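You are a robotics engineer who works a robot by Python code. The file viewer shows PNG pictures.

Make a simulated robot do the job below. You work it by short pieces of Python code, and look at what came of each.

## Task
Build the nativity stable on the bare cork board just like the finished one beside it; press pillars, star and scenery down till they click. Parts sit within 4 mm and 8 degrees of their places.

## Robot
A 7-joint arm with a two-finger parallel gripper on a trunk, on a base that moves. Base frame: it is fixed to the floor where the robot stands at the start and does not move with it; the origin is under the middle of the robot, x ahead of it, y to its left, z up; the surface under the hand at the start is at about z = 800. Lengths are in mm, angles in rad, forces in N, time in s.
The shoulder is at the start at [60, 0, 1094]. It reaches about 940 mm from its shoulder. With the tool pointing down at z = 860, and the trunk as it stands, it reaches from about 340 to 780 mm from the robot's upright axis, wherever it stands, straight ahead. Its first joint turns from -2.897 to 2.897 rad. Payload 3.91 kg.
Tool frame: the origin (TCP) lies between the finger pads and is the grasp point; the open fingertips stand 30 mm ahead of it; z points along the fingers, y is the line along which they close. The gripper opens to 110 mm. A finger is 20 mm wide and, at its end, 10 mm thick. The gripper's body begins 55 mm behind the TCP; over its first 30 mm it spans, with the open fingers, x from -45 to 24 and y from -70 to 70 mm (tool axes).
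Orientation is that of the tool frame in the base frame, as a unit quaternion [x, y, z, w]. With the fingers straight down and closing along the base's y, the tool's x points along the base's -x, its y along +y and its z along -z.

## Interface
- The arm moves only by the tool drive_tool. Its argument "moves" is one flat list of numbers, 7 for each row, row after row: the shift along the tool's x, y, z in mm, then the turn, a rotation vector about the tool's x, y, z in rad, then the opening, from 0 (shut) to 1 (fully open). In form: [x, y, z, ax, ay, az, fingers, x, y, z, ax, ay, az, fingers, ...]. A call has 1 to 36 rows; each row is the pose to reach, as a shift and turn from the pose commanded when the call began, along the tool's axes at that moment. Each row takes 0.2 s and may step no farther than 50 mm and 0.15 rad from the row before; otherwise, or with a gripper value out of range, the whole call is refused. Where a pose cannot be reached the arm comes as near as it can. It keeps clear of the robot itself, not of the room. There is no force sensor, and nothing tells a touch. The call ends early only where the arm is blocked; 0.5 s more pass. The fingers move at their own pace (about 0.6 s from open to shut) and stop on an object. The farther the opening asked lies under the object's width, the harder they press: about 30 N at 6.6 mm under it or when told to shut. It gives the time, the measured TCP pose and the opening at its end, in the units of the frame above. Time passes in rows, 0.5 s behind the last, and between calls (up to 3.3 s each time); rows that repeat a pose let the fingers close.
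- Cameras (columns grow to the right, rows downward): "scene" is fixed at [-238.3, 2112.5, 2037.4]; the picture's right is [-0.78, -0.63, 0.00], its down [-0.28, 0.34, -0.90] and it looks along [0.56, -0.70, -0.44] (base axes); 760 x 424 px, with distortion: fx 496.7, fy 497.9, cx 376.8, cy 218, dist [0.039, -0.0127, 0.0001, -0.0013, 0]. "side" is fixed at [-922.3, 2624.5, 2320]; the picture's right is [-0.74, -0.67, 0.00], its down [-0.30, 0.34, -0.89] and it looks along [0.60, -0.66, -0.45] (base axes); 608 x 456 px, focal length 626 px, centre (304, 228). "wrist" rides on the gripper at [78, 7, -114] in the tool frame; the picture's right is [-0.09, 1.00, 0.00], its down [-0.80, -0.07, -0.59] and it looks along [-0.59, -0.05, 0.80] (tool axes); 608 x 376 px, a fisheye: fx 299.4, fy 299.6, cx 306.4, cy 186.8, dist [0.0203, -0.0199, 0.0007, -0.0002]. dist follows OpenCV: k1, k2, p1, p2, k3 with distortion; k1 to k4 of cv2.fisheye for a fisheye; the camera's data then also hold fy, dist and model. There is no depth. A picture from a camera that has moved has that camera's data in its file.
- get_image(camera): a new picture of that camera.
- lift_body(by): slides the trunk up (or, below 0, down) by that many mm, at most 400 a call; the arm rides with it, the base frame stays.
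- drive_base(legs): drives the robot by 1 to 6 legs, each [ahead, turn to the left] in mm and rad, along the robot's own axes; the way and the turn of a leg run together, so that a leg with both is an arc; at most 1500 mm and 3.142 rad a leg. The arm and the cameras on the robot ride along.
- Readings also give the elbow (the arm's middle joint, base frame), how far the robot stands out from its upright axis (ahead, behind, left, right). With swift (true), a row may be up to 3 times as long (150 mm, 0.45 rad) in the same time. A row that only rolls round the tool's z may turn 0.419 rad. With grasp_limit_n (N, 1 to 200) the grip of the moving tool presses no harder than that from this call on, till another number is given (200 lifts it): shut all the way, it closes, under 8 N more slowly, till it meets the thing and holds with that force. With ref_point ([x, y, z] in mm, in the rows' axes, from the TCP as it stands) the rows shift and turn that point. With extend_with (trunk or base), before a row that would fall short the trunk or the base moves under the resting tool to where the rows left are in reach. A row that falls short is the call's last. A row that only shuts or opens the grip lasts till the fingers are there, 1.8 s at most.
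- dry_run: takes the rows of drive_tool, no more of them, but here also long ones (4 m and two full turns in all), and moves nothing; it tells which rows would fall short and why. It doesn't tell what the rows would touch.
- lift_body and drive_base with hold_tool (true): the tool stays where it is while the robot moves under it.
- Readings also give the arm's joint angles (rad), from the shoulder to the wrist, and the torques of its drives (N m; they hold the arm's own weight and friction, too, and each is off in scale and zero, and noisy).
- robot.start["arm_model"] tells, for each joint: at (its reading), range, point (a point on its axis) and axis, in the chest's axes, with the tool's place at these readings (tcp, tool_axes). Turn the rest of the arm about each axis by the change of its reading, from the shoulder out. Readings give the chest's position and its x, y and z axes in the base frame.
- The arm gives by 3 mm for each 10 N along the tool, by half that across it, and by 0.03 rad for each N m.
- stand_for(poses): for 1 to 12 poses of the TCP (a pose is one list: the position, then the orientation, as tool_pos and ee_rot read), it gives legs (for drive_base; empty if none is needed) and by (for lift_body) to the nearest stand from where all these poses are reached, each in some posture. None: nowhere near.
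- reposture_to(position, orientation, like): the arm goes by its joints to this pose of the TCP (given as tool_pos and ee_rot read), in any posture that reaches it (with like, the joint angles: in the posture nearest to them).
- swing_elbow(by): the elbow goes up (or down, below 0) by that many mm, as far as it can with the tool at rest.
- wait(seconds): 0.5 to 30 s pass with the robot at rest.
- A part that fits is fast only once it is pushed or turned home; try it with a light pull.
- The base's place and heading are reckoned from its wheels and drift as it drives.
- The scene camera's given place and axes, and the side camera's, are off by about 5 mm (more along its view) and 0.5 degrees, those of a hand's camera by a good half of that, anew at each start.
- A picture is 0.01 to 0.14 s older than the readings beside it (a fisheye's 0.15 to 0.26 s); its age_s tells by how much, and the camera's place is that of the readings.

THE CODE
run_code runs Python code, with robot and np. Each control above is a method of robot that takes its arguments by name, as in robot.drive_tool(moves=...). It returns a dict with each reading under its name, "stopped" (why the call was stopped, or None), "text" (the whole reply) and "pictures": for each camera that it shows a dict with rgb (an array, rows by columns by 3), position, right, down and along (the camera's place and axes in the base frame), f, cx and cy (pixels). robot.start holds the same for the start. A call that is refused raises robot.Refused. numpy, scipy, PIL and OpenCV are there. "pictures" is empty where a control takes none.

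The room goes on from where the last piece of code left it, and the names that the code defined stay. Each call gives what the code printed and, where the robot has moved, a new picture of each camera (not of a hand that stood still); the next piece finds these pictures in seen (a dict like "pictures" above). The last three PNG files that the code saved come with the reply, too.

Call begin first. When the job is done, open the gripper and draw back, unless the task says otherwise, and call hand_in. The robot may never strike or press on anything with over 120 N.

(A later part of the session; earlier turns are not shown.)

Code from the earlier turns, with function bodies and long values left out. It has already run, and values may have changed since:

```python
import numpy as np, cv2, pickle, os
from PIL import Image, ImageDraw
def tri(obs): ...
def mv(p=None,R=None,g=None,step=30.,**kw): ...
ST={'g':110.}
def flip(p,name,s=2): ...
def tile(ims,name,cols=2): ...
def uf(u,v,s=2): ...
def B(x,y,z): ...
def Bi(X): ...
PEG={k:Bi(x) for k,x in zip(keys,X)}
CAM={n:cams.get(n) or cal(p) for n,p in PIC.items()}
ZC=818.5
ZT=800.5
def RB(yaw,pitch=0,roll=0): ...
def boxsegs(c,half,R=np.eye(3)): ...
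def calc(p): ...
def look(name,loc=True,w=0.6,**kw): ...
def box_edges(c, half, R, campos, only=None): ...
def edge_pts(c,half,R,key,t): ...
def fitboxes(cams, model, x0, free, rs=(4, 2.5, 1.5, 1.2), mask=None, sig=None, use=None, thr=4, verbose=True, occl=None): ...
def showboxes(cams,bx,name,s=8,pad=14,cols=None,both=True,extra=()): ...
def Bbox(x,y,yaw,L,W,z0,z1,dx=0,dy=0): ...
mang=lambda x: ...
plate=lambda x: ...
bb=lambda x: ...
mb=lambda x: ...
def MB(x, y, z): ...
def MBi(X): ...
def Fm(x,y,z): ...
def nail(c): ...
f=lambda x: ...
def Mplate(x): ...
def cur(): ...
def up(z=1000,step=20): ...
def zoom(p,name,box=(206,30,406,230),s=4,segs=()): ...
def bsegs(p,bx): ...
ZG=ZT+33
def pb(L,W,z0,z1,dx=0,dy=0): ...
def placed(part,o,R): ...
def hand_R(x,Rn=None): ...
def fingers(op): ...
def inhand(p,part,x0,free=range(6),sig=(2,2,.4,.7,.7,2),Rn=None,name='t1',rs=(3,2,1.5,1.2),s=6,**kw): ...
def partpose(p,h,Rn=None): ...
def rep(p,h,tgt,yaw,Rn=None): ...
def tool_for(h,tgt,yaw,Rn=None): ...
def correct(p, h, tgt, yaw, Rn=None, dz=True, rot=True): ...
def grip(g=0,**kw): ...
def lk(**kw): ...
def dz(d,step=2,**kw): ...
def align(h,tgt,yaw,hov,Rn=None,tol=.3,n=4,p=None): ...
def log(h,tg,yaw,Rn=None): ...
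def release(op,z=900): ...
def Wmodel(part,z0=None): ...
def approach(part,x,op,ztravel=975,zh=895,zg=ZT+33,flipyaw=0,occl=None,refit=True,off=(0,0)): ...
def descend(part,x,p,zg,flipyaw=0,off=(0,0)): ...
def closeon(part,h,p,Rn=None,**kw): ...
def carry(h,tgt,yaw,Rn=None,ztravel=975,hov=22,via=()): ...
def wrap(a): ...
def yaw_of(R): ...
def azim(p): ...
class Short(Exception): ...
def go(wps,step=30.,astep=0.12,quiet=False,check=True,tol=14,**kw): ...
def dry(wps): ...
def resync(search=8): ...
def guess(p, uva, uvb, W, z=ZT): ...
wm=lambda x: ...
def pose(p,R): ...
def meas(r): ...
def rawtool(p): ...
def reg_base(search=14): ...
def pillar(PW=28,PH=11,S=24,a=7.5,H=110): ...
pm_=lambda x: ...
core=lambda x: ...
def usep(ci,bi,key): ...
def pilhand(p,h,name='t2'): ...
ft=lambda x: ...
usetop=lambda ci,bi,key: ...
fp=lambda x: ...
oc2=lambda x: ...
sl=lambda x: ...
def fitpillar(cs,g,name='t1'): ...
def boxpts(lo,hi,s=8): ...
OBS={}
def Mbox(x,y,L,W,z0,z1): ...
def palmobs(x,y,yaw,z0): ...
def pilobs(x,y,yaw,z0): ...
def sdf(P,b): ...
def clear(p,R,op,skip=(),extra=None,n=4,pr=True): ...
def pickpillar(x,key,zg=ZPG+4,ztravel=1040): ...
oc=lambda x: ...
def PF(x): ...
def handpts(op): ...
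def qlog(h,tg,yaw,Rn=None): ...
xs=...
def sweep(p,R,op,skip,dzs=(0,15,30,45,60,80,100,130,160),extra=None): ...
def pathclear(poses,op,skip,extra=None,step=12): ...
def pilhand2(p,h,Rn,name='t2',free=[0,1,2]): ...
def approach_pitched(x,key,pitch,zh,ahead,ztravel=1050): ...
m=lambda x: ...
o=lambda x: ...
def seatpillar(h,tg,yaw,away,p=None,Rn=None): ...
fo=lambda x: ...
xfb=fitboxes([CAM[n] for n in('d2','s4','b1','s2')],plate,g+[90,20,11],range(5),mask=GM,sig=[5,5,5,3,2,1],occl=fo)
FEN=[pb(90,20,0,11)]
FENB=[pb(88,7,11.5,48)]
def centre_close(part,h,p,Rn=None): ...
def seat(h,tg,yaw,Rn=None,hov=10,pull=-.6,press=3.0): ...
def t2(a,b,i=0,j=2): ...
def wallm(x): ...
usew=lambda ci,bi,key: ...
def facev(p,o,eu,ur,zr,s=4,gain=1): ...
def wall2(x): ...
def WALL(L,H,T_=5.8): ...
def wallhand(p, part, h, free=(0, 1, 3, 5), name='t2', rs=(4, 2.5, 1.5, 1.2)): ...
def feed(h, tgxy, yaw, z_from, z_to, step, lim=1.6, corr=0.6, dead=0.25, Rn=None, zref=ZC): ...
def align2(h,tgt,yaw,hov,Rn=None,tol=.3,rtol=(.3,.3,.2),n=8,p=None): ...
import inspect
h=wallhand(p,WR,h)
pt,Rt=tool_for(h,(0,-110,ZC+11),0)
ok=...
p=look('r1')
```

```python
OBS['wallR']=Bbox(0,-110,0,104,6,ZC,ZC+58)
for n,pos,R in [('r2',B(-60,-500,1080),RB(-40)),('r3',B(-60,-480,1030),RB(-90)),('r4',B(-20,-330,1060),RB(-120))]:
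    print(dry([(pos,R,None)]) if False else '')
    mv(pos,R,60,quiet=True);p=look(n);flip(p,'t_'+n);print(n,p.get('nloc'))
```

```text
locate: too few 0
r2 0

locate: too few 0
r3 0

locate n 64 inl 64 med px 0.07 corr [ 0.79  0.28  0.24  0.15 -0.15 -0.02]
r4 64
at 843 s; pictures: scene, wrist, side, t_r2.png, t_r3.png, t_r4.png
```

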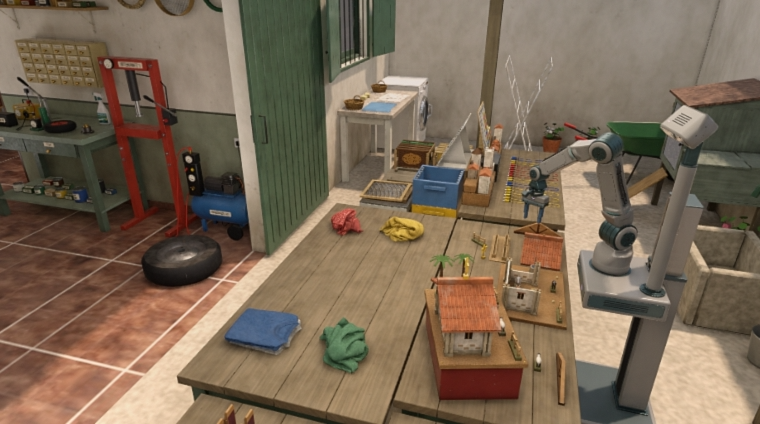

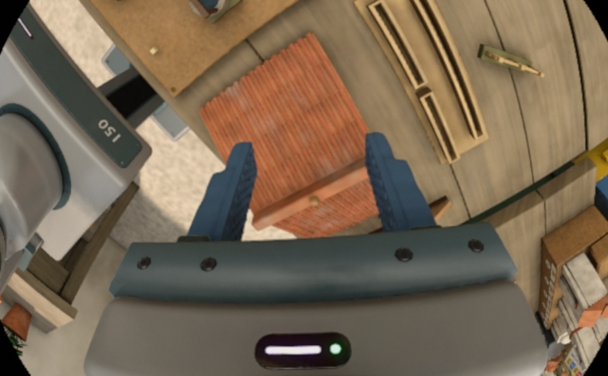

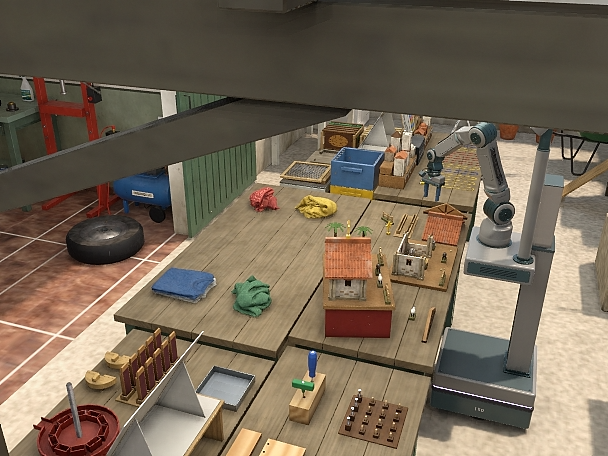

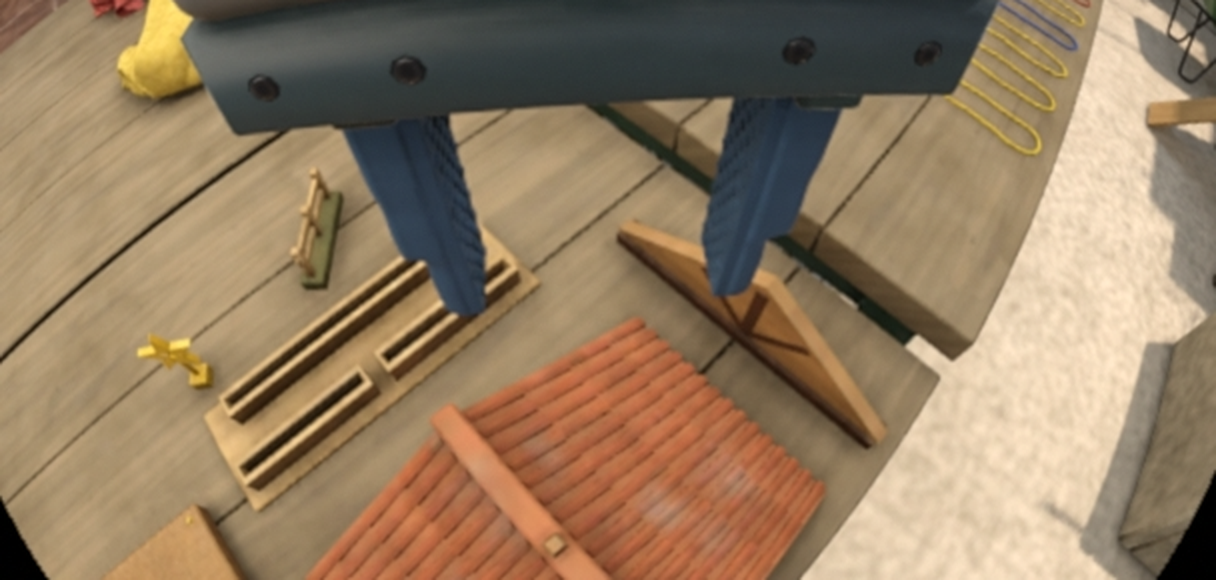

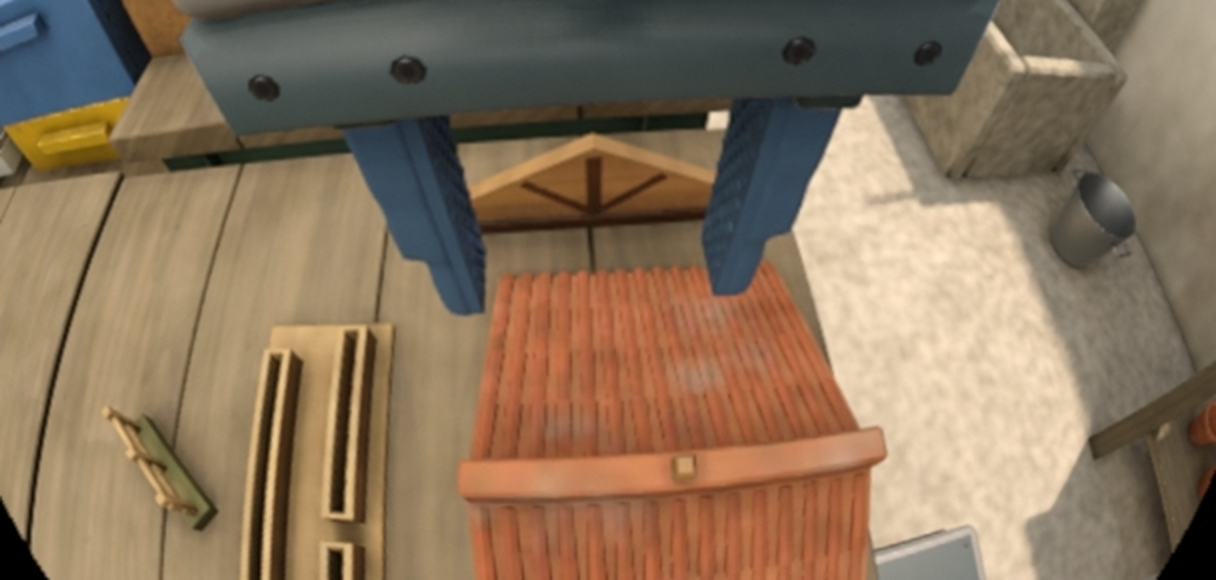

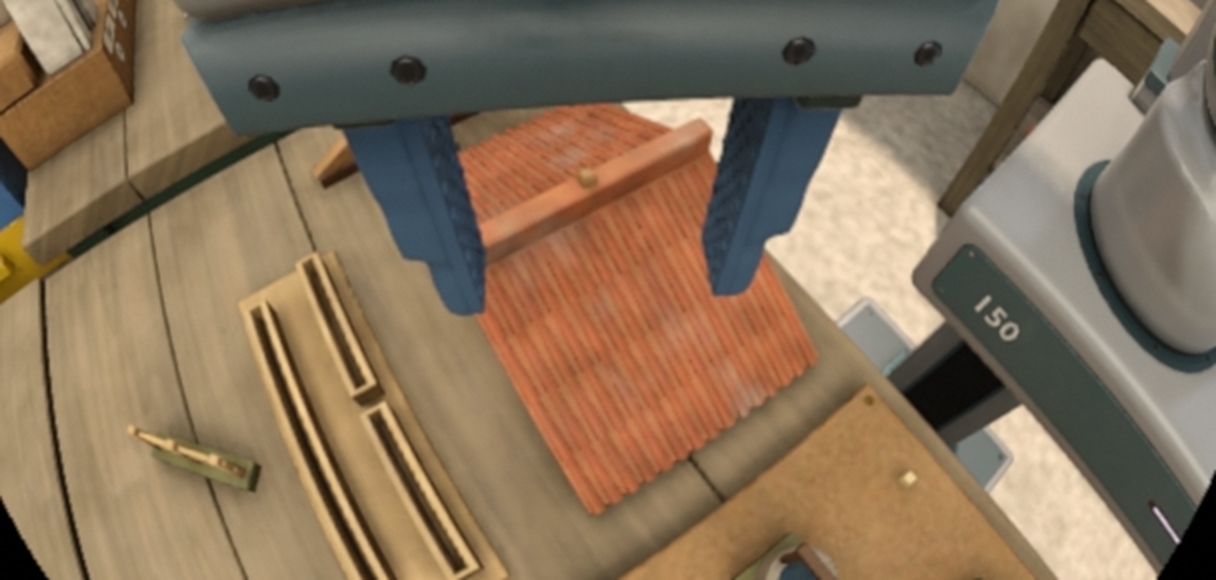

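```python
def T3(*obs):
    r=tri([(CAM[n],uf(u,v)) for n,u,v in obs]);return r
print(T3(('r2',555,543),('r3',684,466),('r4',588,176)))
for n in ['m1','m2','m3','m4','m5','m6','m7']: print(n,MBi(CAM[n]['position']))
ims=[np.array(Image.fromarray(CAM[n]['rgb'][::-1,::-1]).resize((912,564),Image.LANCZOS)) for n in ['m1','m2','m3','m4','m5','m6']]
tile(ims,'t1',2)
```

```text
(array([498.39, -97.67, 906.74]), [0.67, 0.51, 0.38])
m1 [-446.69  -14.56  952.9 ]
m2 [-340.46   36.93 1004.1 ]
m3 [-340.89  -94.28 1005.4 ]
m4 [-315.96 -234.42 1005.14]
m5 [-176.94 -422.62 1012.3 ]
m6 [-174.06 -385.82 1133.5 ]
m7 [-176.09 -393.7  1103.52]
at 843 s; pictures: t1.png
```

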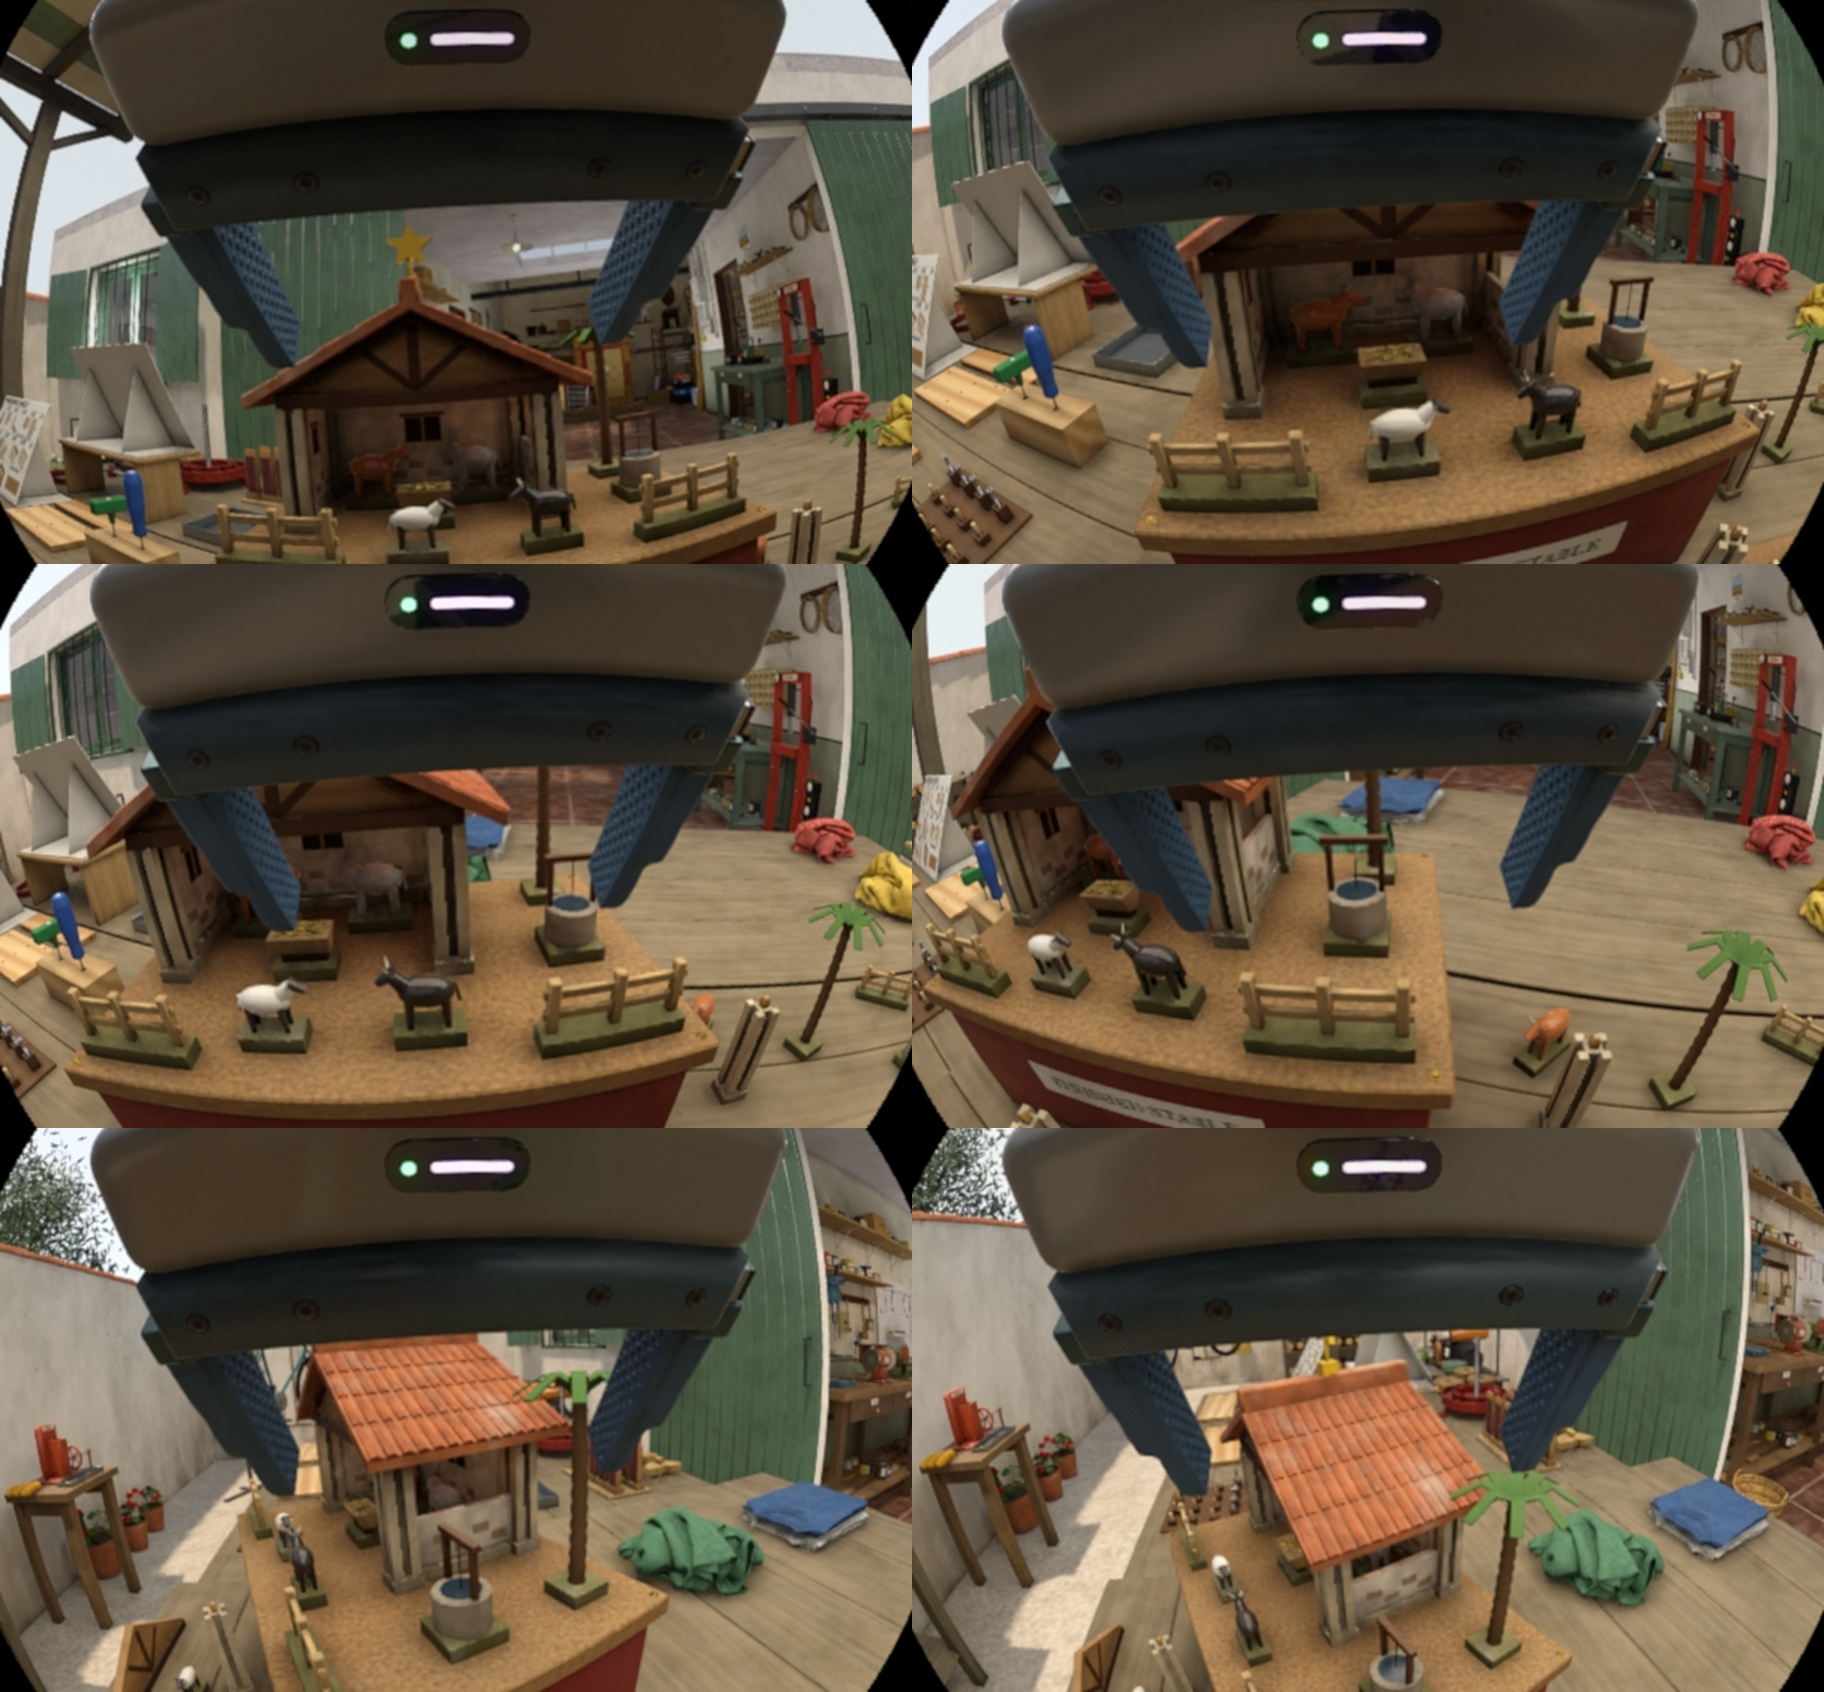

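```python
print(xfb,FEN,FENB,PEG)
x0=np.array([xfb[0],xfb[1],-39.3])
print(sweep(B(x0[0],x0[1],ZG+1.5),RB(x0[2]),34,('fenceB','table')))
x,p=approach(FEN,x0,34,ztravel=1060,zh=915,occl=FENB)
print(x)
```

```text
[ 220.13 -457.71  140.74   89.84   16.49   11.  ] [(array([0. , 0. , 5.5]), array([45. , 10. ,  5.5]), array([[1., 0., 0.],
       [0., 1., 0.],
       [0., 0., 1.]]))] [(array([ 0.  ,  0.  , 29.75]), array([44.  ,  3.5 , 18.25]), array([[1., 0., 0.],
       [0., 1., 0.],
       [0., 0., 1.]]))] {'PBL': array([ 60.  , 110.02, 826.44]), 'PBR': array([  59.95, -110.13,  826.42]), 'PFL': array([-60.  , 109.91, 826.39]), 'PFR': array([ -59.95, -109.8 ,  826.45]), 'ox': array([ 13.05,  53.01, 826.4 ]), 'donkey': array([ 13.03, -52.  , 826.48]), 'manger': array([-56.92,   0.06, 826.41]), 'well': array([ -54.82, -199.82,  826.44]), 'palm': array([  43.08, -204.95,  826.4 ]), 'sheep': array([-136.74,    4.87,  826.44]), 'goat': array([-136.8 ,  -90.01,  826.46]), 'fenceL': array([-156.78,   99.87,  826.43]), 'fenceR': array([-156.61, -194.94,  826.42])}
Traceback (most recent call last):
  File "code65", line 3, in sweep
    o=sorted(sum([clear(p+[0,0,d],R,op,skip=skip,pr=False,extra=extra)[:3] for d in dzs],[]));seen=set();out=[]
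                  ~~~~~^^^^^^^^^^^^^^^^^^^^^^^^^^^^^^^^^^^^^^^^^^^^^^^
  File "code52", line 38, in clear
    out.append((round(float(min(sdf(Pw,b).min() for b in bs)),1),hk,k))
                            ~~~^^^^^^^^^^^^^^^^^^^^^^^^^^^^^
  File "code52", line 38, in <genexpr>
    out.append((round(float(min(sdf(Pw,b).min() for b in bs)),1),hk,k))
                                ~~~^^^^^^
  File "code52", line 28, in sdf
    c,h,R=b;q=np.abs((P-c)@R)-h
                     ~~~~~^~
ValueError: matmul: Input operand 1 does not have enough dimensions (has 0, gufunc core with signature (n?,k),(k,m?)->(n?,m?) requires 1)
at 843 s; pictures: none, as the robot has not moved
```

```python
OBS['wallR']=[Bbox(0,-110,0,104,6,ZC,ZC+58)]
OBS['gableR']=[Bbox(-55,-620,0,260,30,ZT,ZT+78)]
print(sweep(B(x0[0],x0[1],ZG+1.5),RB(x0[2]),34,('fenceB','table')))
x,p=approach(FEN,x0,34,ztravel=1060,zh=915,occl=FENB)
print(x)
```

```text
[(41.3, 'finger', 'rack'), (65.0, 'cam', 'star'), (65.4, 'body', 'rack')]
locate: too few 0
fit [ 219.36 -458.05  -39.5 ] n 191 med 0.15 inl 0.99
nloc 0 offset [ 0.46 -0.52  0.64]
[ 219.36 -458.05  -39.5 ]
at 848 s; pictures: scene, wrist, side, t1.png
```

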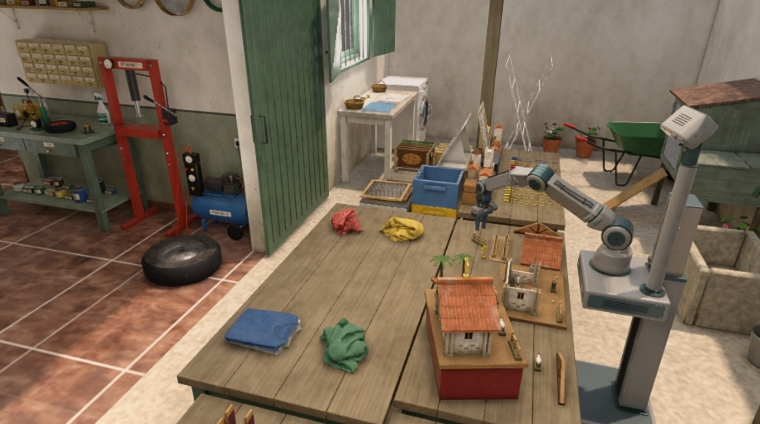

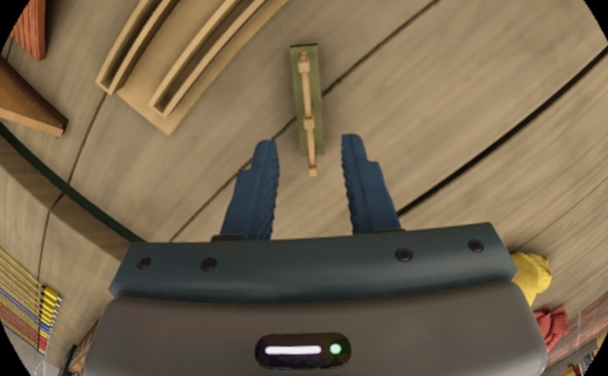

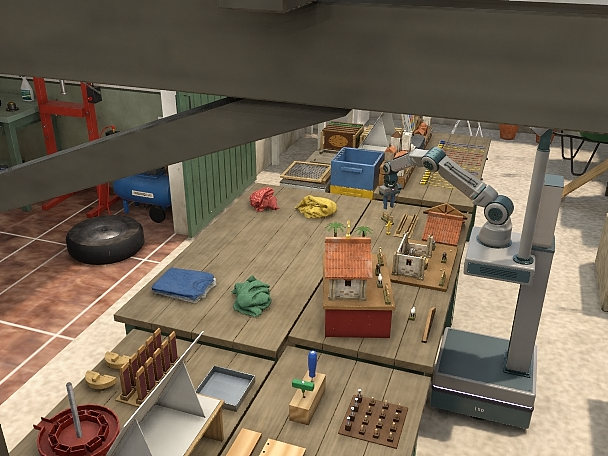

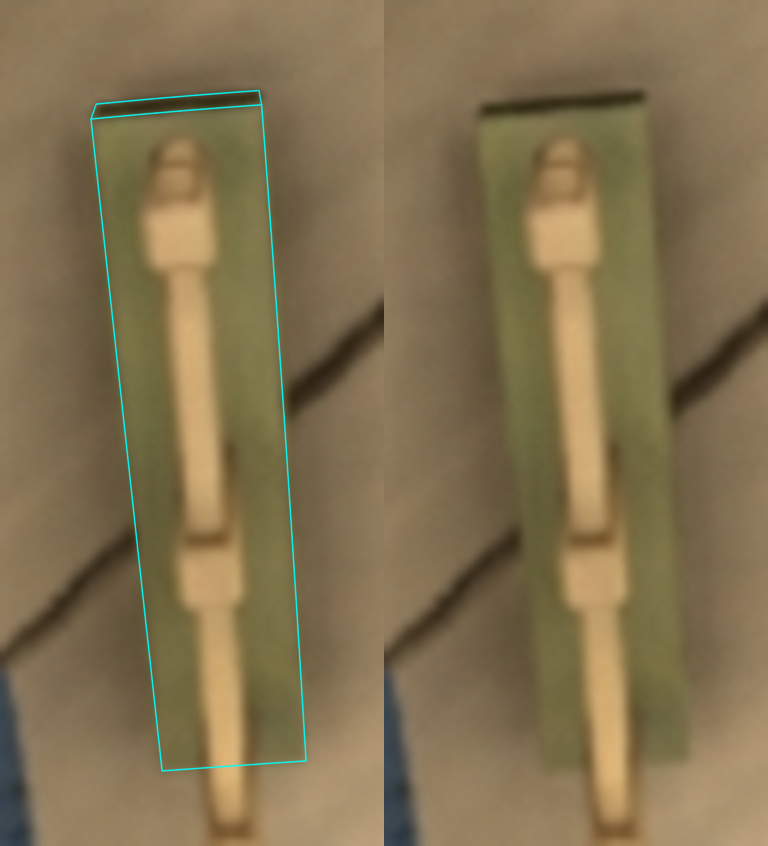

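```python
h,p=descend(FEN,x,p,ZG+1.5)
print('z cmd',p['cmd_p'][2],'pt',p['pt'][2])
hh=inhand(p,FEN,h,[0,1,2,5],sig=(2,2,2,.7,.7,2),rs=(6,4,2.5,1.5,1.2));print(hh)
```

```text
locate: too few 0
pred h [ 0.34 -0.59 33.87  0.    0.    0.  ] nloc 0
z cmd 835.0 pt 834.3748939863265
fit [-0.19 -0.46 34.33  0.    0.    0.04] n 239 med 0.14 inl 0.97
[-0.19 -0.46 34.33  0.    0.    0.04]
at 851 s; pictures: scene, wrist, side, t1.png
```

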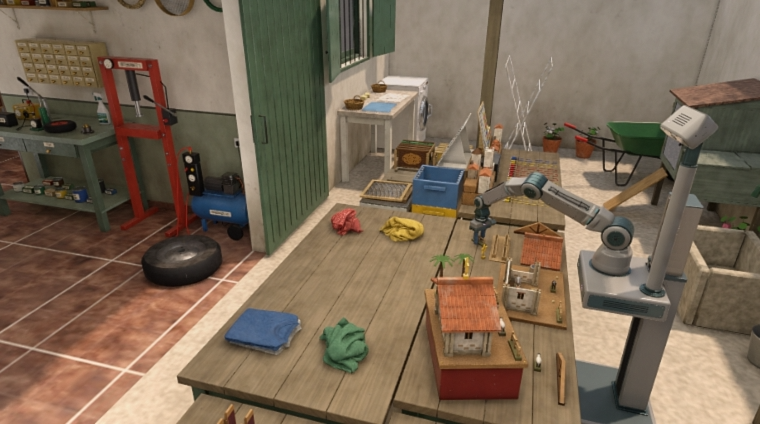

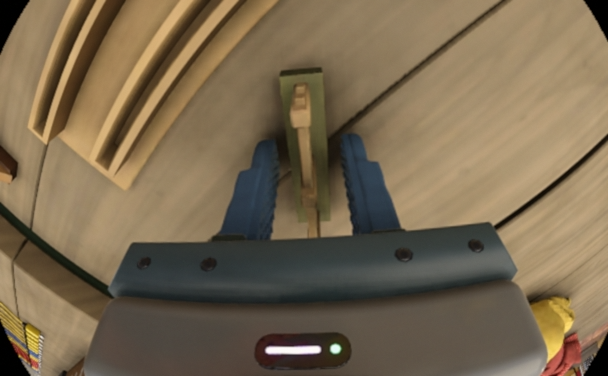

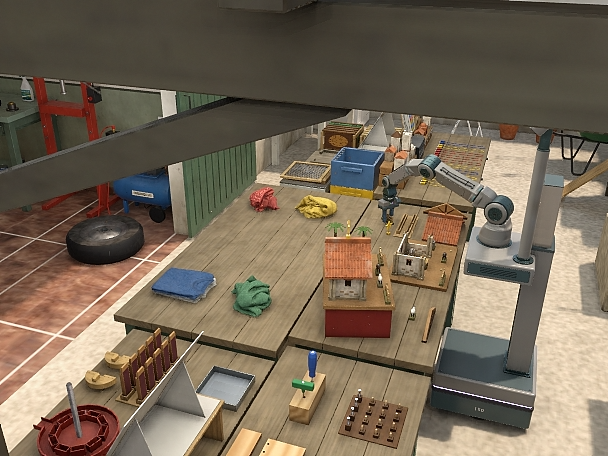

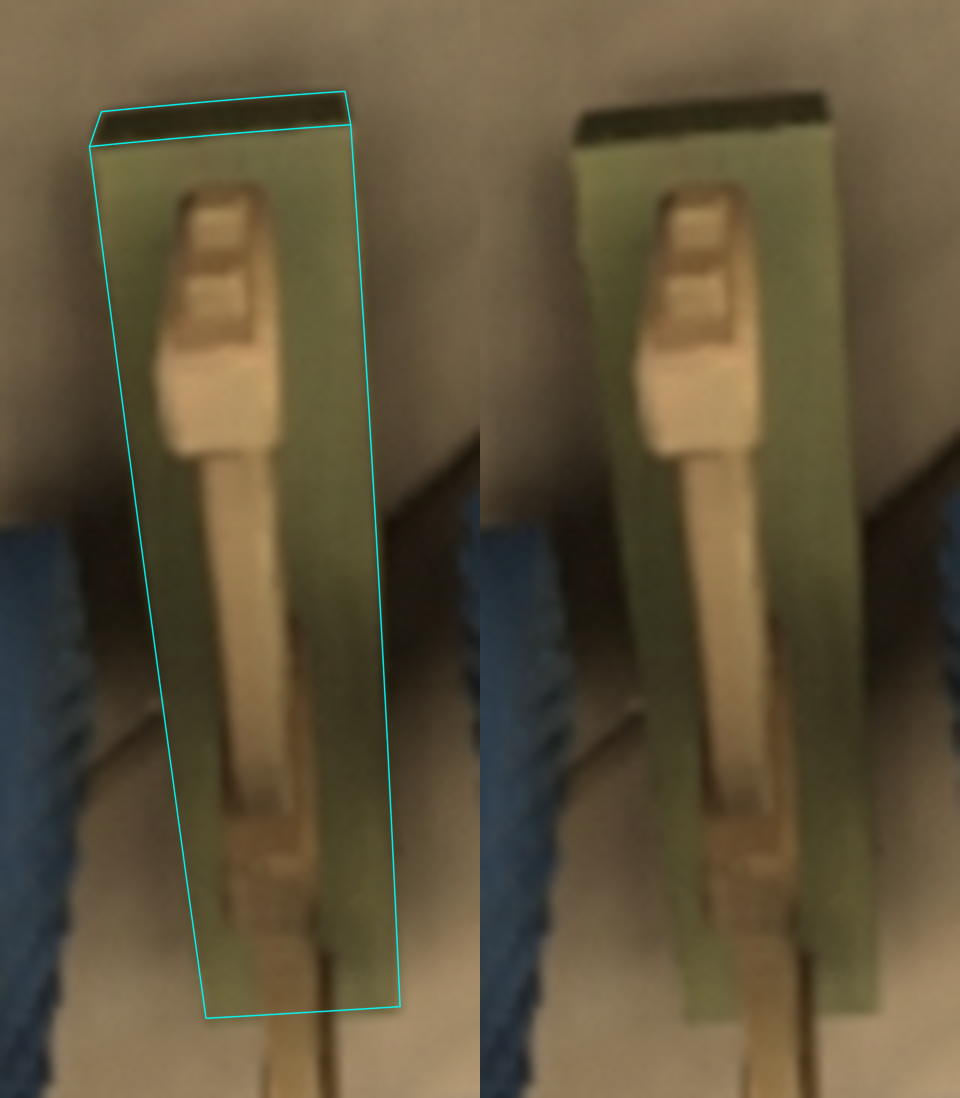

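```python
h=closeon(FEN,hh,p);OBS.pop('fenceB')
go([up(ST['p'][2]+16,4),up(1060,20)],quiet=True)
p=lk();h=inhand(p,FEN,h,[0,1,5]);print(h,p['opening'])
mv(B(20,-230,1070),RB(-60),quiet=True)
r=robot.drive_base(legs=[[-100,0]]);print(r['text']);ST['last']=r
p=reg_base()
```

```text
fit [-0.19 -0.46 34.33  0.    0.    0.04] n 238 med 0.14 inl 0.96
opening 18.9
locate: too few 0
fit [-0.15  0.01 34.33  0.    0.    0.12] n 167 med 0.14 inl 0.97
[-0.15  0.01 34.33  0.    0.    0.12] 18.9
t: 859.9
tool_pos: [423.8, 103.8, 1070.9]
ee_rot: [0.32, 0.947, -0.002, -0.001]
opening: 18.9
joint angles: [-0.504, 0.159, -0.749, 2.133, 0.138, 0.899, 0.728]
joint torques: [1.0, -14.22, 1.0, -6.19, -0.37, 0.06, -0.16]
elbow: [129.5, 77.0, 1461.1]
trunk travel left (down, up): [-539.0, 71.0]
robot x, y, heading: [-3.6, 2.5, 0.396]
stands out: [493.0, 258.0, 262.0, 258.0]
chest position: [-1.6, 1.0, 1094.5]
chest axes: [[0.922, 0.3872, -0.0002], [-0.3872, 0.922, -0.0001], [0.0002, 0.0001, 1.0]]
locate n 127 inl 127 med px 0.06 corr [ 0.25  0.88 -0.47 -0.13 -0.22 -0.01]
drift -0.011037532749765822 [ 0.25  0.88 -0.47] tool [ -82.58 -229.91 1071.19]
at 860 s; pictures: scene, wrist, side, t1.png
```

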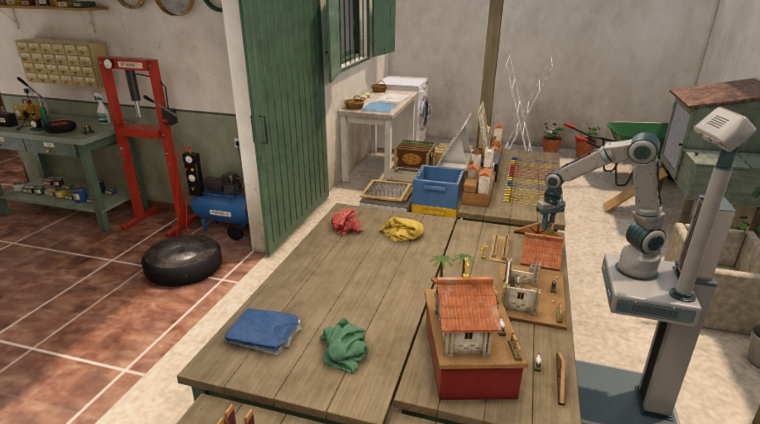

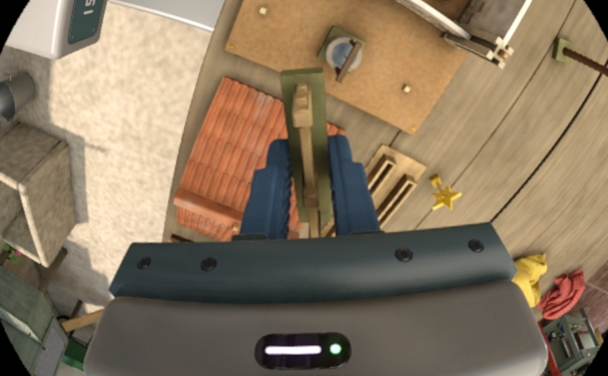

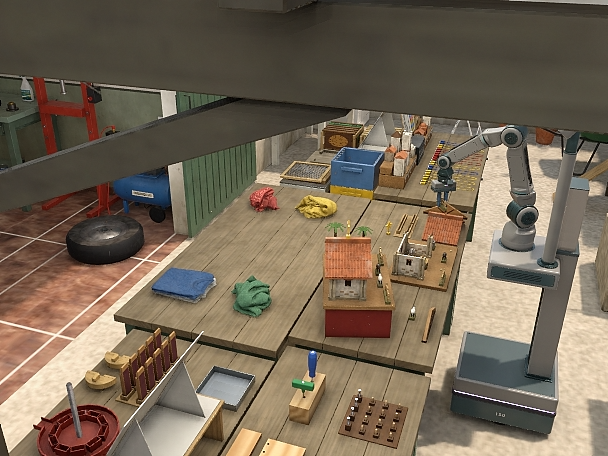

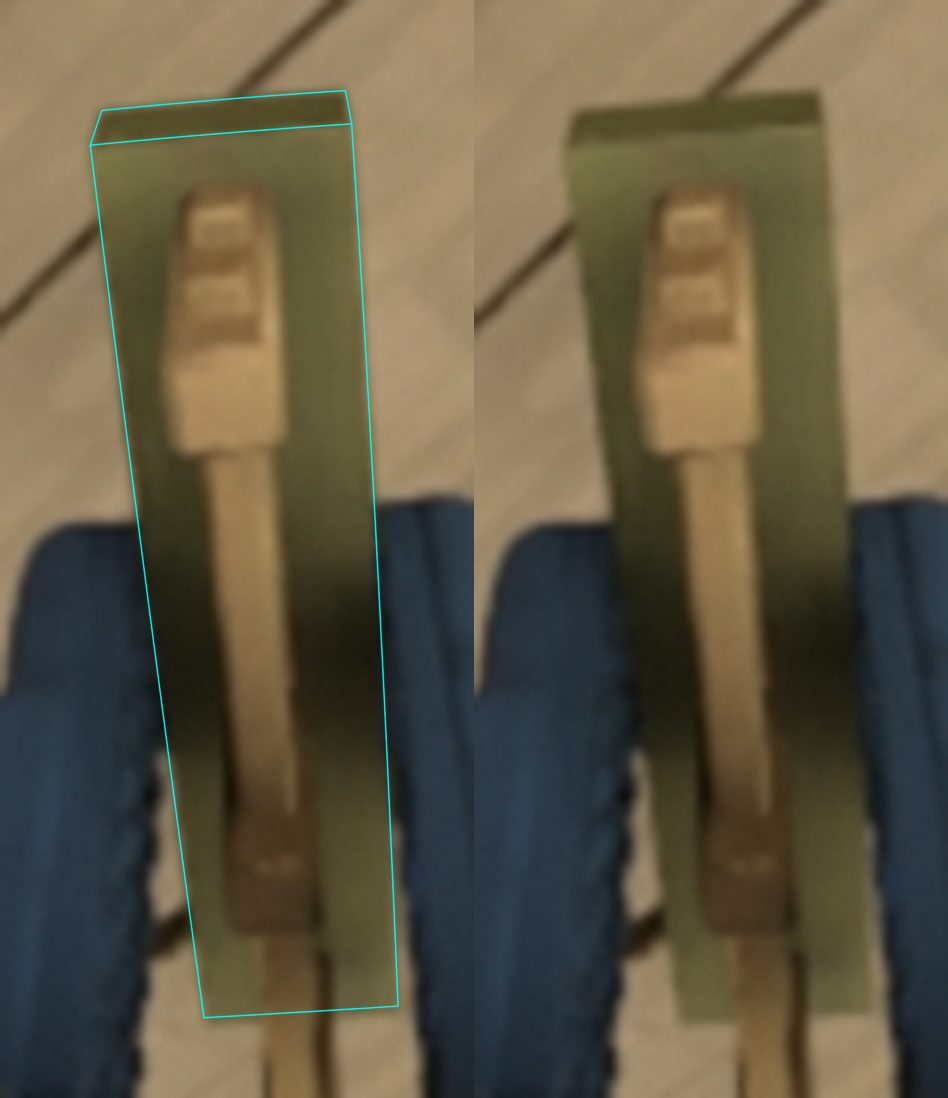

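```python
tg=(*PEG['fenceR'][:2],ZC)
pt,Rt=tool_for(h,tg,-90)
print(sweep(pt,Rt,34,('table','board')))
print(dry([(np.array([pt[0],pt[1],1040]),Rt,None),(pt,None,None)]))
```

```text
[(35.3, 'body', 'roof'), (41.9, 'body', 'well'), (45.6, 'finger', 'well')]
every row is in reach
at 860 s; pictures: scene, wrist, side
```

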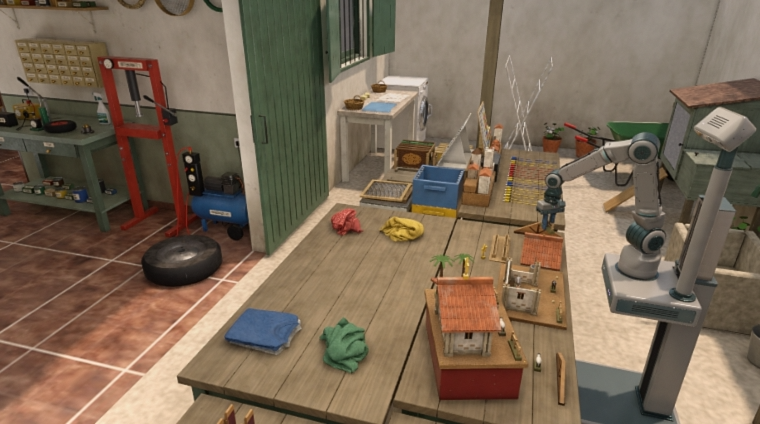

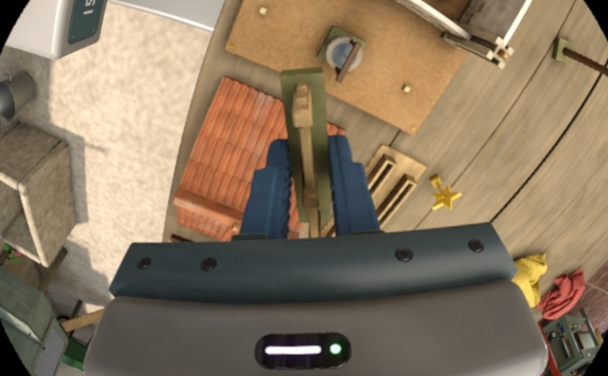

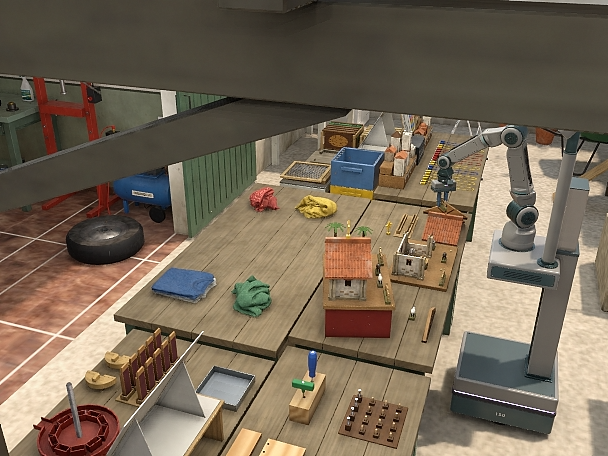

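```python
pt,Rt=tool_for(h,(tg[0],tg[1],ZC+22),-90)
go([(np.array([pt[0],pt[1],1040]),Rt,None),(pt,None,None,20)],quiet=True);p=lk()
h=inhand(p,FEN,h,[0,1,5]);print(p.get('nloc'))
p=align(h,tg,-90,10.5,p=p)
e,er=rep(p,h,tg,-90)
if p.get('nloc',0)>20 and np.hypot(e[0],e[1])<.8:
    ok=seat(h,tg,-90,hov=10);print(ok)
```

```text
fit [-0.08  0.   34.33  0.    0.    0.13] n 175 med 0.12 inl 0.99
115
part err [-0.15  0.21  9.36] rot [ 0.09 -0.06 -0.29] | tool true-cmd [ 0.35  0.05 -0.12]
part err [-0.15  0.21  9.36] rot [ 0.09 -0.06 -0.29] | tool true-cmd [ 0.35  0.05 -0.12]
  e [-0.05  0.37  5.08] off 0.79 n 98 J2 -21.83
  e [0.03 0.3  3.69] off 0.61 n 96 J2 -21.61
  e [0.04 0.2  2.57] off 0.68 n 97 J2 -21.33
  e [0.02 0.01 1.43] off 0.34 n 96 J2 -21.3
  e [0.01 0.03 0.28] off -0.01 n 96 J2 -21.34
  e [-0.09  0.11 -0.49] off 0.02 n 94 J2 -20.95
  e [-0.08  0.06 -0.67] off 0.64 n 94 J2 -20.92
  e [-0.32 -0.22 -1.08] off 1.04 n 94 J2 -21.39
  e [-0.29 -0.26 -1.14] off 1.78 n 94 J2 -20.93
free offset 0.61, pull at the seat 0.43
  e [-0.32 -0.24 -1.1 ] off 3.64 n 94 J2 -17.06
  e [-0.33 -0.22 -1.06] off 1.65 n 93 J2 -19.9
  e [-0.33 -0.23 -1.08] off 1.13 n 94 J2 -21.06
  e [-0.32 -0.25 -1.13] off 0.58 n 93 J2 -21.42
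  e [-0.32 -0.23 -1.08] off 0.13 n 94 J2 -22.87
  e [-0.33 -0.24 -1.1 ] off -0.06 n 95 J2 -22.93
  e [-0.32 -0.24 -1.13] off 1.32 n 93 J2 -21.48
held
True
at 881 s; pictures: scene, wrist, side, t1.png
```

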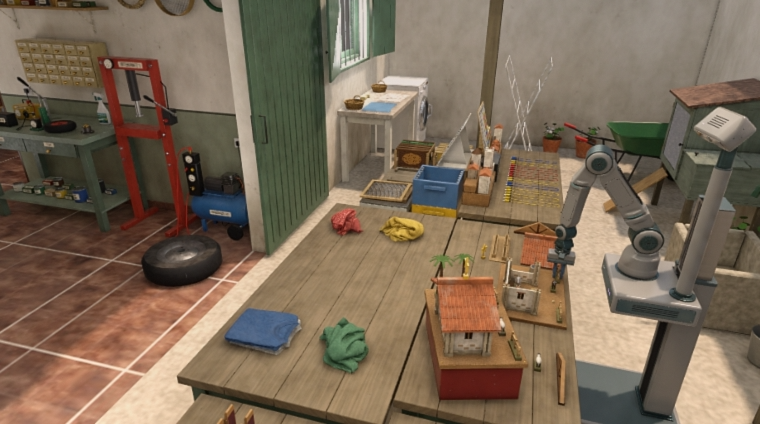

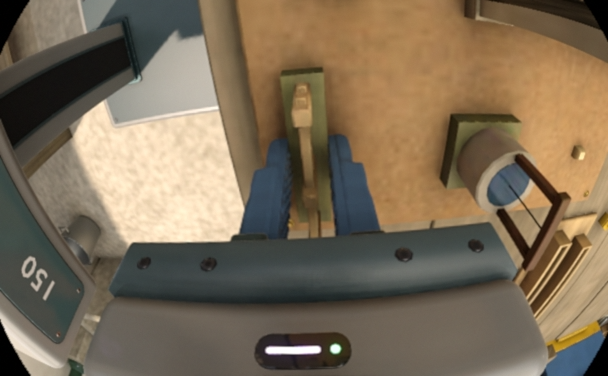

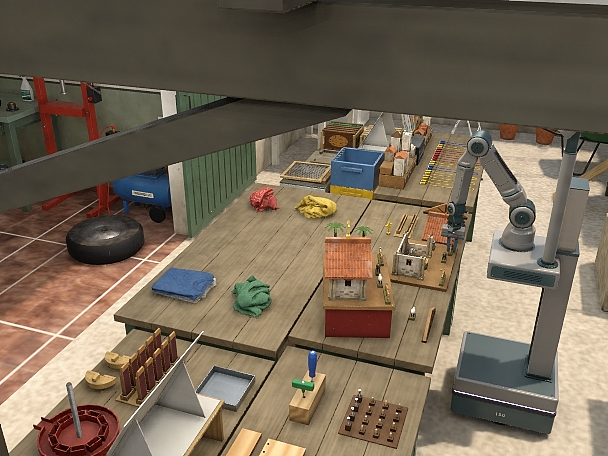

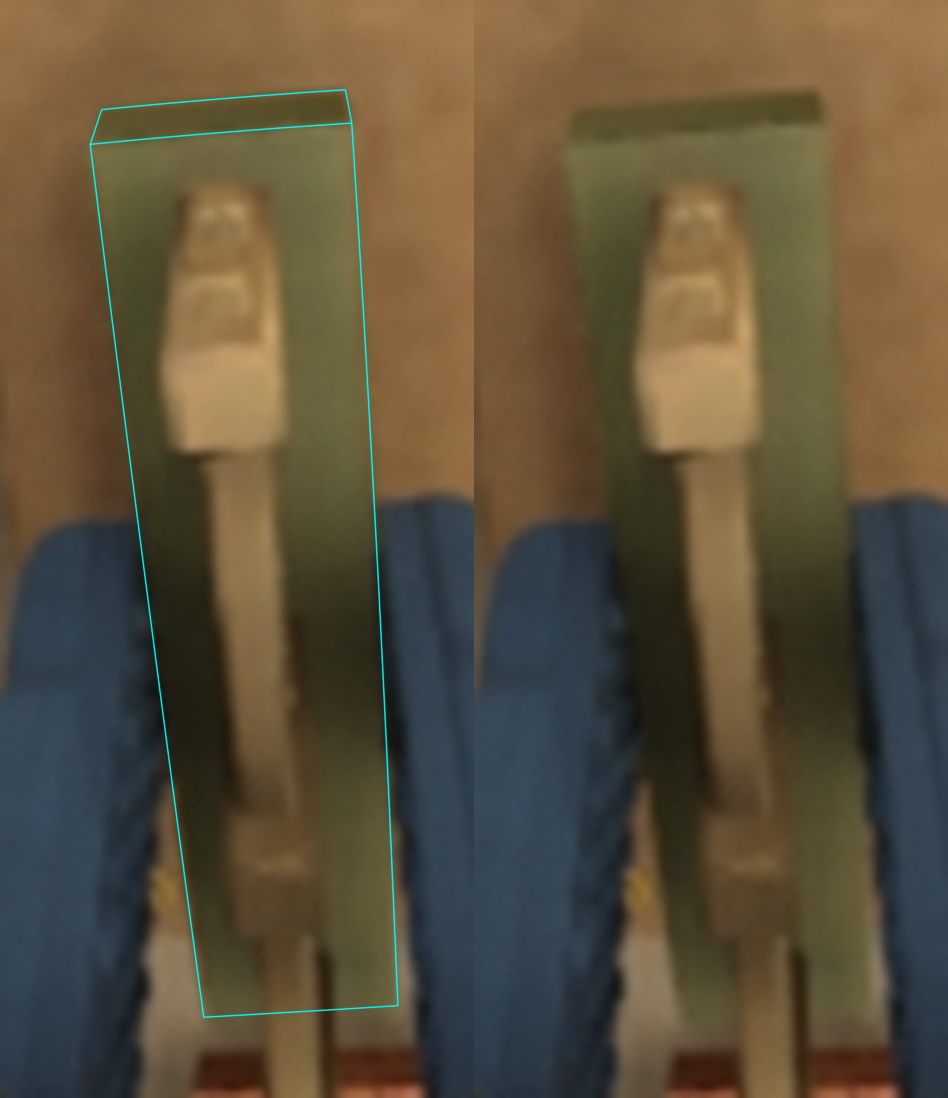

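```python
dz(1.3,1);qlog(h,tg,-90);dz(.5,1);p,e,off=qlog(h,tg,-90)
dz(-2.0,1);p,e2,off=qlog(h,tg,-90)
if e[2]<-.85:
    dz(.7,1);release(34,1040);OBS['fenceR']=[Bbox(tg[0],tg[1],90,92,20,ZC,ZC+48)];print('released')
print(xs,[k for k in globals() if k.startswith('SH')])
```

```text
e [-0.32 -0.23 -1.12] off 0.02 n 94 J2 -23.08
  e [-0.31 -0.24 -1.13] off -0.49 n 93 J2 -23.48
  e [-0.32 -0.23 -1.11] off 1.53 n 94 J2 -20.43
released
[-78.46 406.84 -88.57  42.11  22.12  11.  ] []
at 888 s; pictures: scene, wrist, side
```

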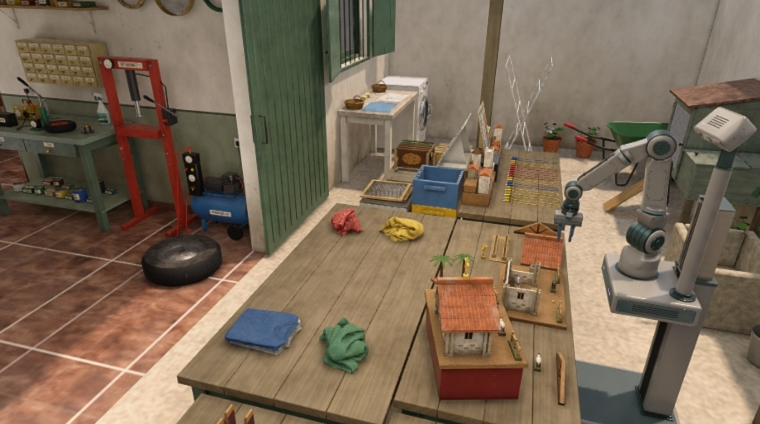

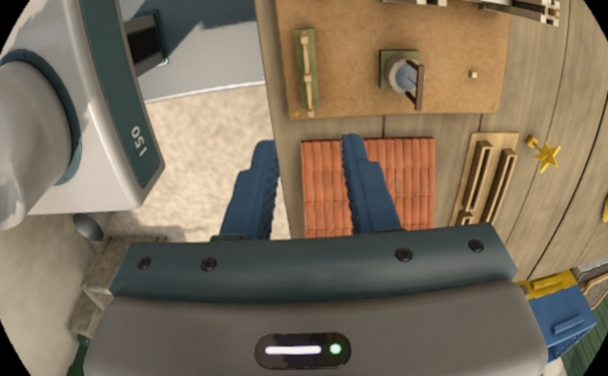

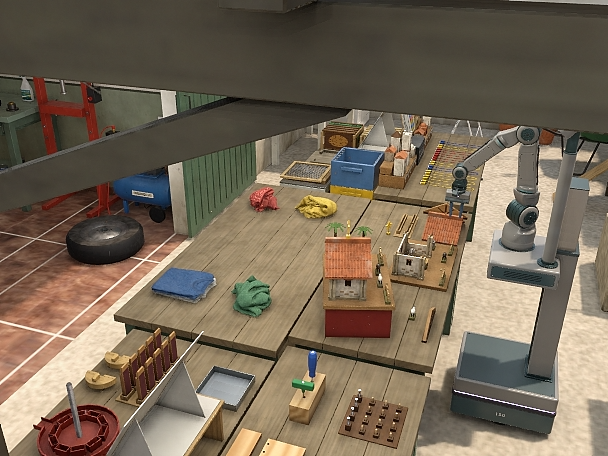

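```python
SHP=[pb(42,22,0,11)];SHB=[pb(50,22,14,50)]
xs0=np.array([xs[0],xs[1],91.43])
pg=B(xs0[0],xs0[1],ZG+1.5)
print(sweep(pg,RB(xs0[2]),36,('sheep','table'),dzs=(0,15,30,45,60,80,100,130,160,200)))
print(OBS['model'],[Bi(b[0]) for b in OBS['model']])
poses=[(ST['p'],ST['R']),(B(-110,100,1040),RB(0)),(B(-110,300,1040),RB(91)),(B(xs0[0],xs0[1],1040),RB(91.4)),(pg,RB(91.4))]
print(pathclear(poses,36,('sheep','table')))
print(dry([(a,b,None) for a,b in poses[1:]]))
tg=(*PEG['sheep'][:2],ZC);pt,Rt=tool_for(np.array([0,0,34.,0,0,0]),tg,90);print(sweep(pt,Rt,36,('table','board')))
```

```text
[(16.3, 'body', 'gableL'), (31.3, 'finger', 'gableL'), (32.3, 'body', 'model')]
[(array([401.08, 806.78, 878.3 ]), array([138.5, 208.5,  80. ]), array([[ 0.76, -0.65,  0.  ],
       [ 0.65,  0.76,  0.  ],
       [ 0.  ,  0.  ,  1.  ]])), (array([ 402.98,  873.9 , 1058.3 ]), array([ 90., 145., 100.]), array([[ 0.76, -0.65,  0.  ],
       [ 0.65,  0.76,  0.  ],
       [ 0.  ,  0.  ,  1.  ]])), (array([ 402.98,  873.9 , 1088.3 ]), array([ 10.,  25., 130.]), array([[ 0.76, -0.65,  0.  ],
       [ 0.65,  0.76,  0.  ],
       [ 0.  ,  0.  ,  1.  ]])), (array([ 568.58,  745.65, 1109.8 ]), array([52. , 52. , 16.5]), array([[ 0.76, -0.65,  0.  ],
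       [ 0.65,  0.76,  0.  ],
       [ 0.  ,  0.  ,  1.  ]])), (array([ 568.58,  745.65, 1028.3 ]), array([18., 18., 70.]), array([[ 0.76, -0.65,  0.  ],
       [ 0.65,  0.76,  0.  ],
       [ 0.  ,  0.  ,  1.  ]])), (array([490.71, 685.95, 998.3 ]), array([22., 22., 40.]), array([[ 0.76, -0.65,  0.  ],
       [ 0.65,  0.76,  0.  ],
       [ 0.  ,  0.  ,  1.  ]])), (array([218.6 , 848.31, 982.3 ]), array([10., 46., 24.]), array([[ 0.76, -0.65,  0.  ],
       [ 0.65,  0.76,  0.  ],
       [ 0.  ,  0.  ,  1.  ]])), (array([409.79, 623.65, 982.3 ]), array([10., 46., 24.]), array([[ 0.76, -0.65,  0.  ],
       [ 0.65,  0.76,  0.  ],
       [ 0.  ,  0.  ,  1.  ]])), (array([295.4 , 788.92, 983.3 ]), array([11., 28., 25.]), array([[ 0.76, -0.65,  0.  ],
       [ 0.65,  0.76,  0.  ],
       [ 0.  ,  0.  ,  1.  ]])), (array([356.97, 716.57, 989.3 ]), array([11., 30., 31.]), array([[ 0.76, -0.65,  0.  ],
       [ 0.65,  0.76,  0.  ],
       [ 0.  ,  0.  ,  1.  ]]))] [array([165.54, 429.59, 878.3 ]), array([ 192.95,  490.89, 1058.3 ]), array([ 192.95,  490.89, 1088.3 ]), array([ 296.95,  309.08, 1109.8 ]), array([ 296.95,  309.08, 1028.3 ]), array([202.17, 283.68, 998.3 ]), array([ 12.79, 537.72, 982.3 ]), array([103.58, 257.04, 982.3 ]), array([ 61.06, 453.49, 983.3 ]), array([ 90.3, 363.1, 989.3])]
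[(16.3, 'body', 'gableL'), (31.3, 'finger', 'gableL'), (32.3, 'body', 'model')]
would fall short: row 4, 5, 6 (row 4: joint 7 at its end (1 is at the shoulder); short by 31.0 mm and 1.728 rad; another posture of the arm reaches the last pose; with extend_with the robot looks for a place from which the rows are in reach)
[(30.7, 'finger', 'manger'), (38.1, 'finger', 'fenceL'), (41.2, 'body', 'fenceL')]
at 888 s; pictures: scene, wrist, side
```

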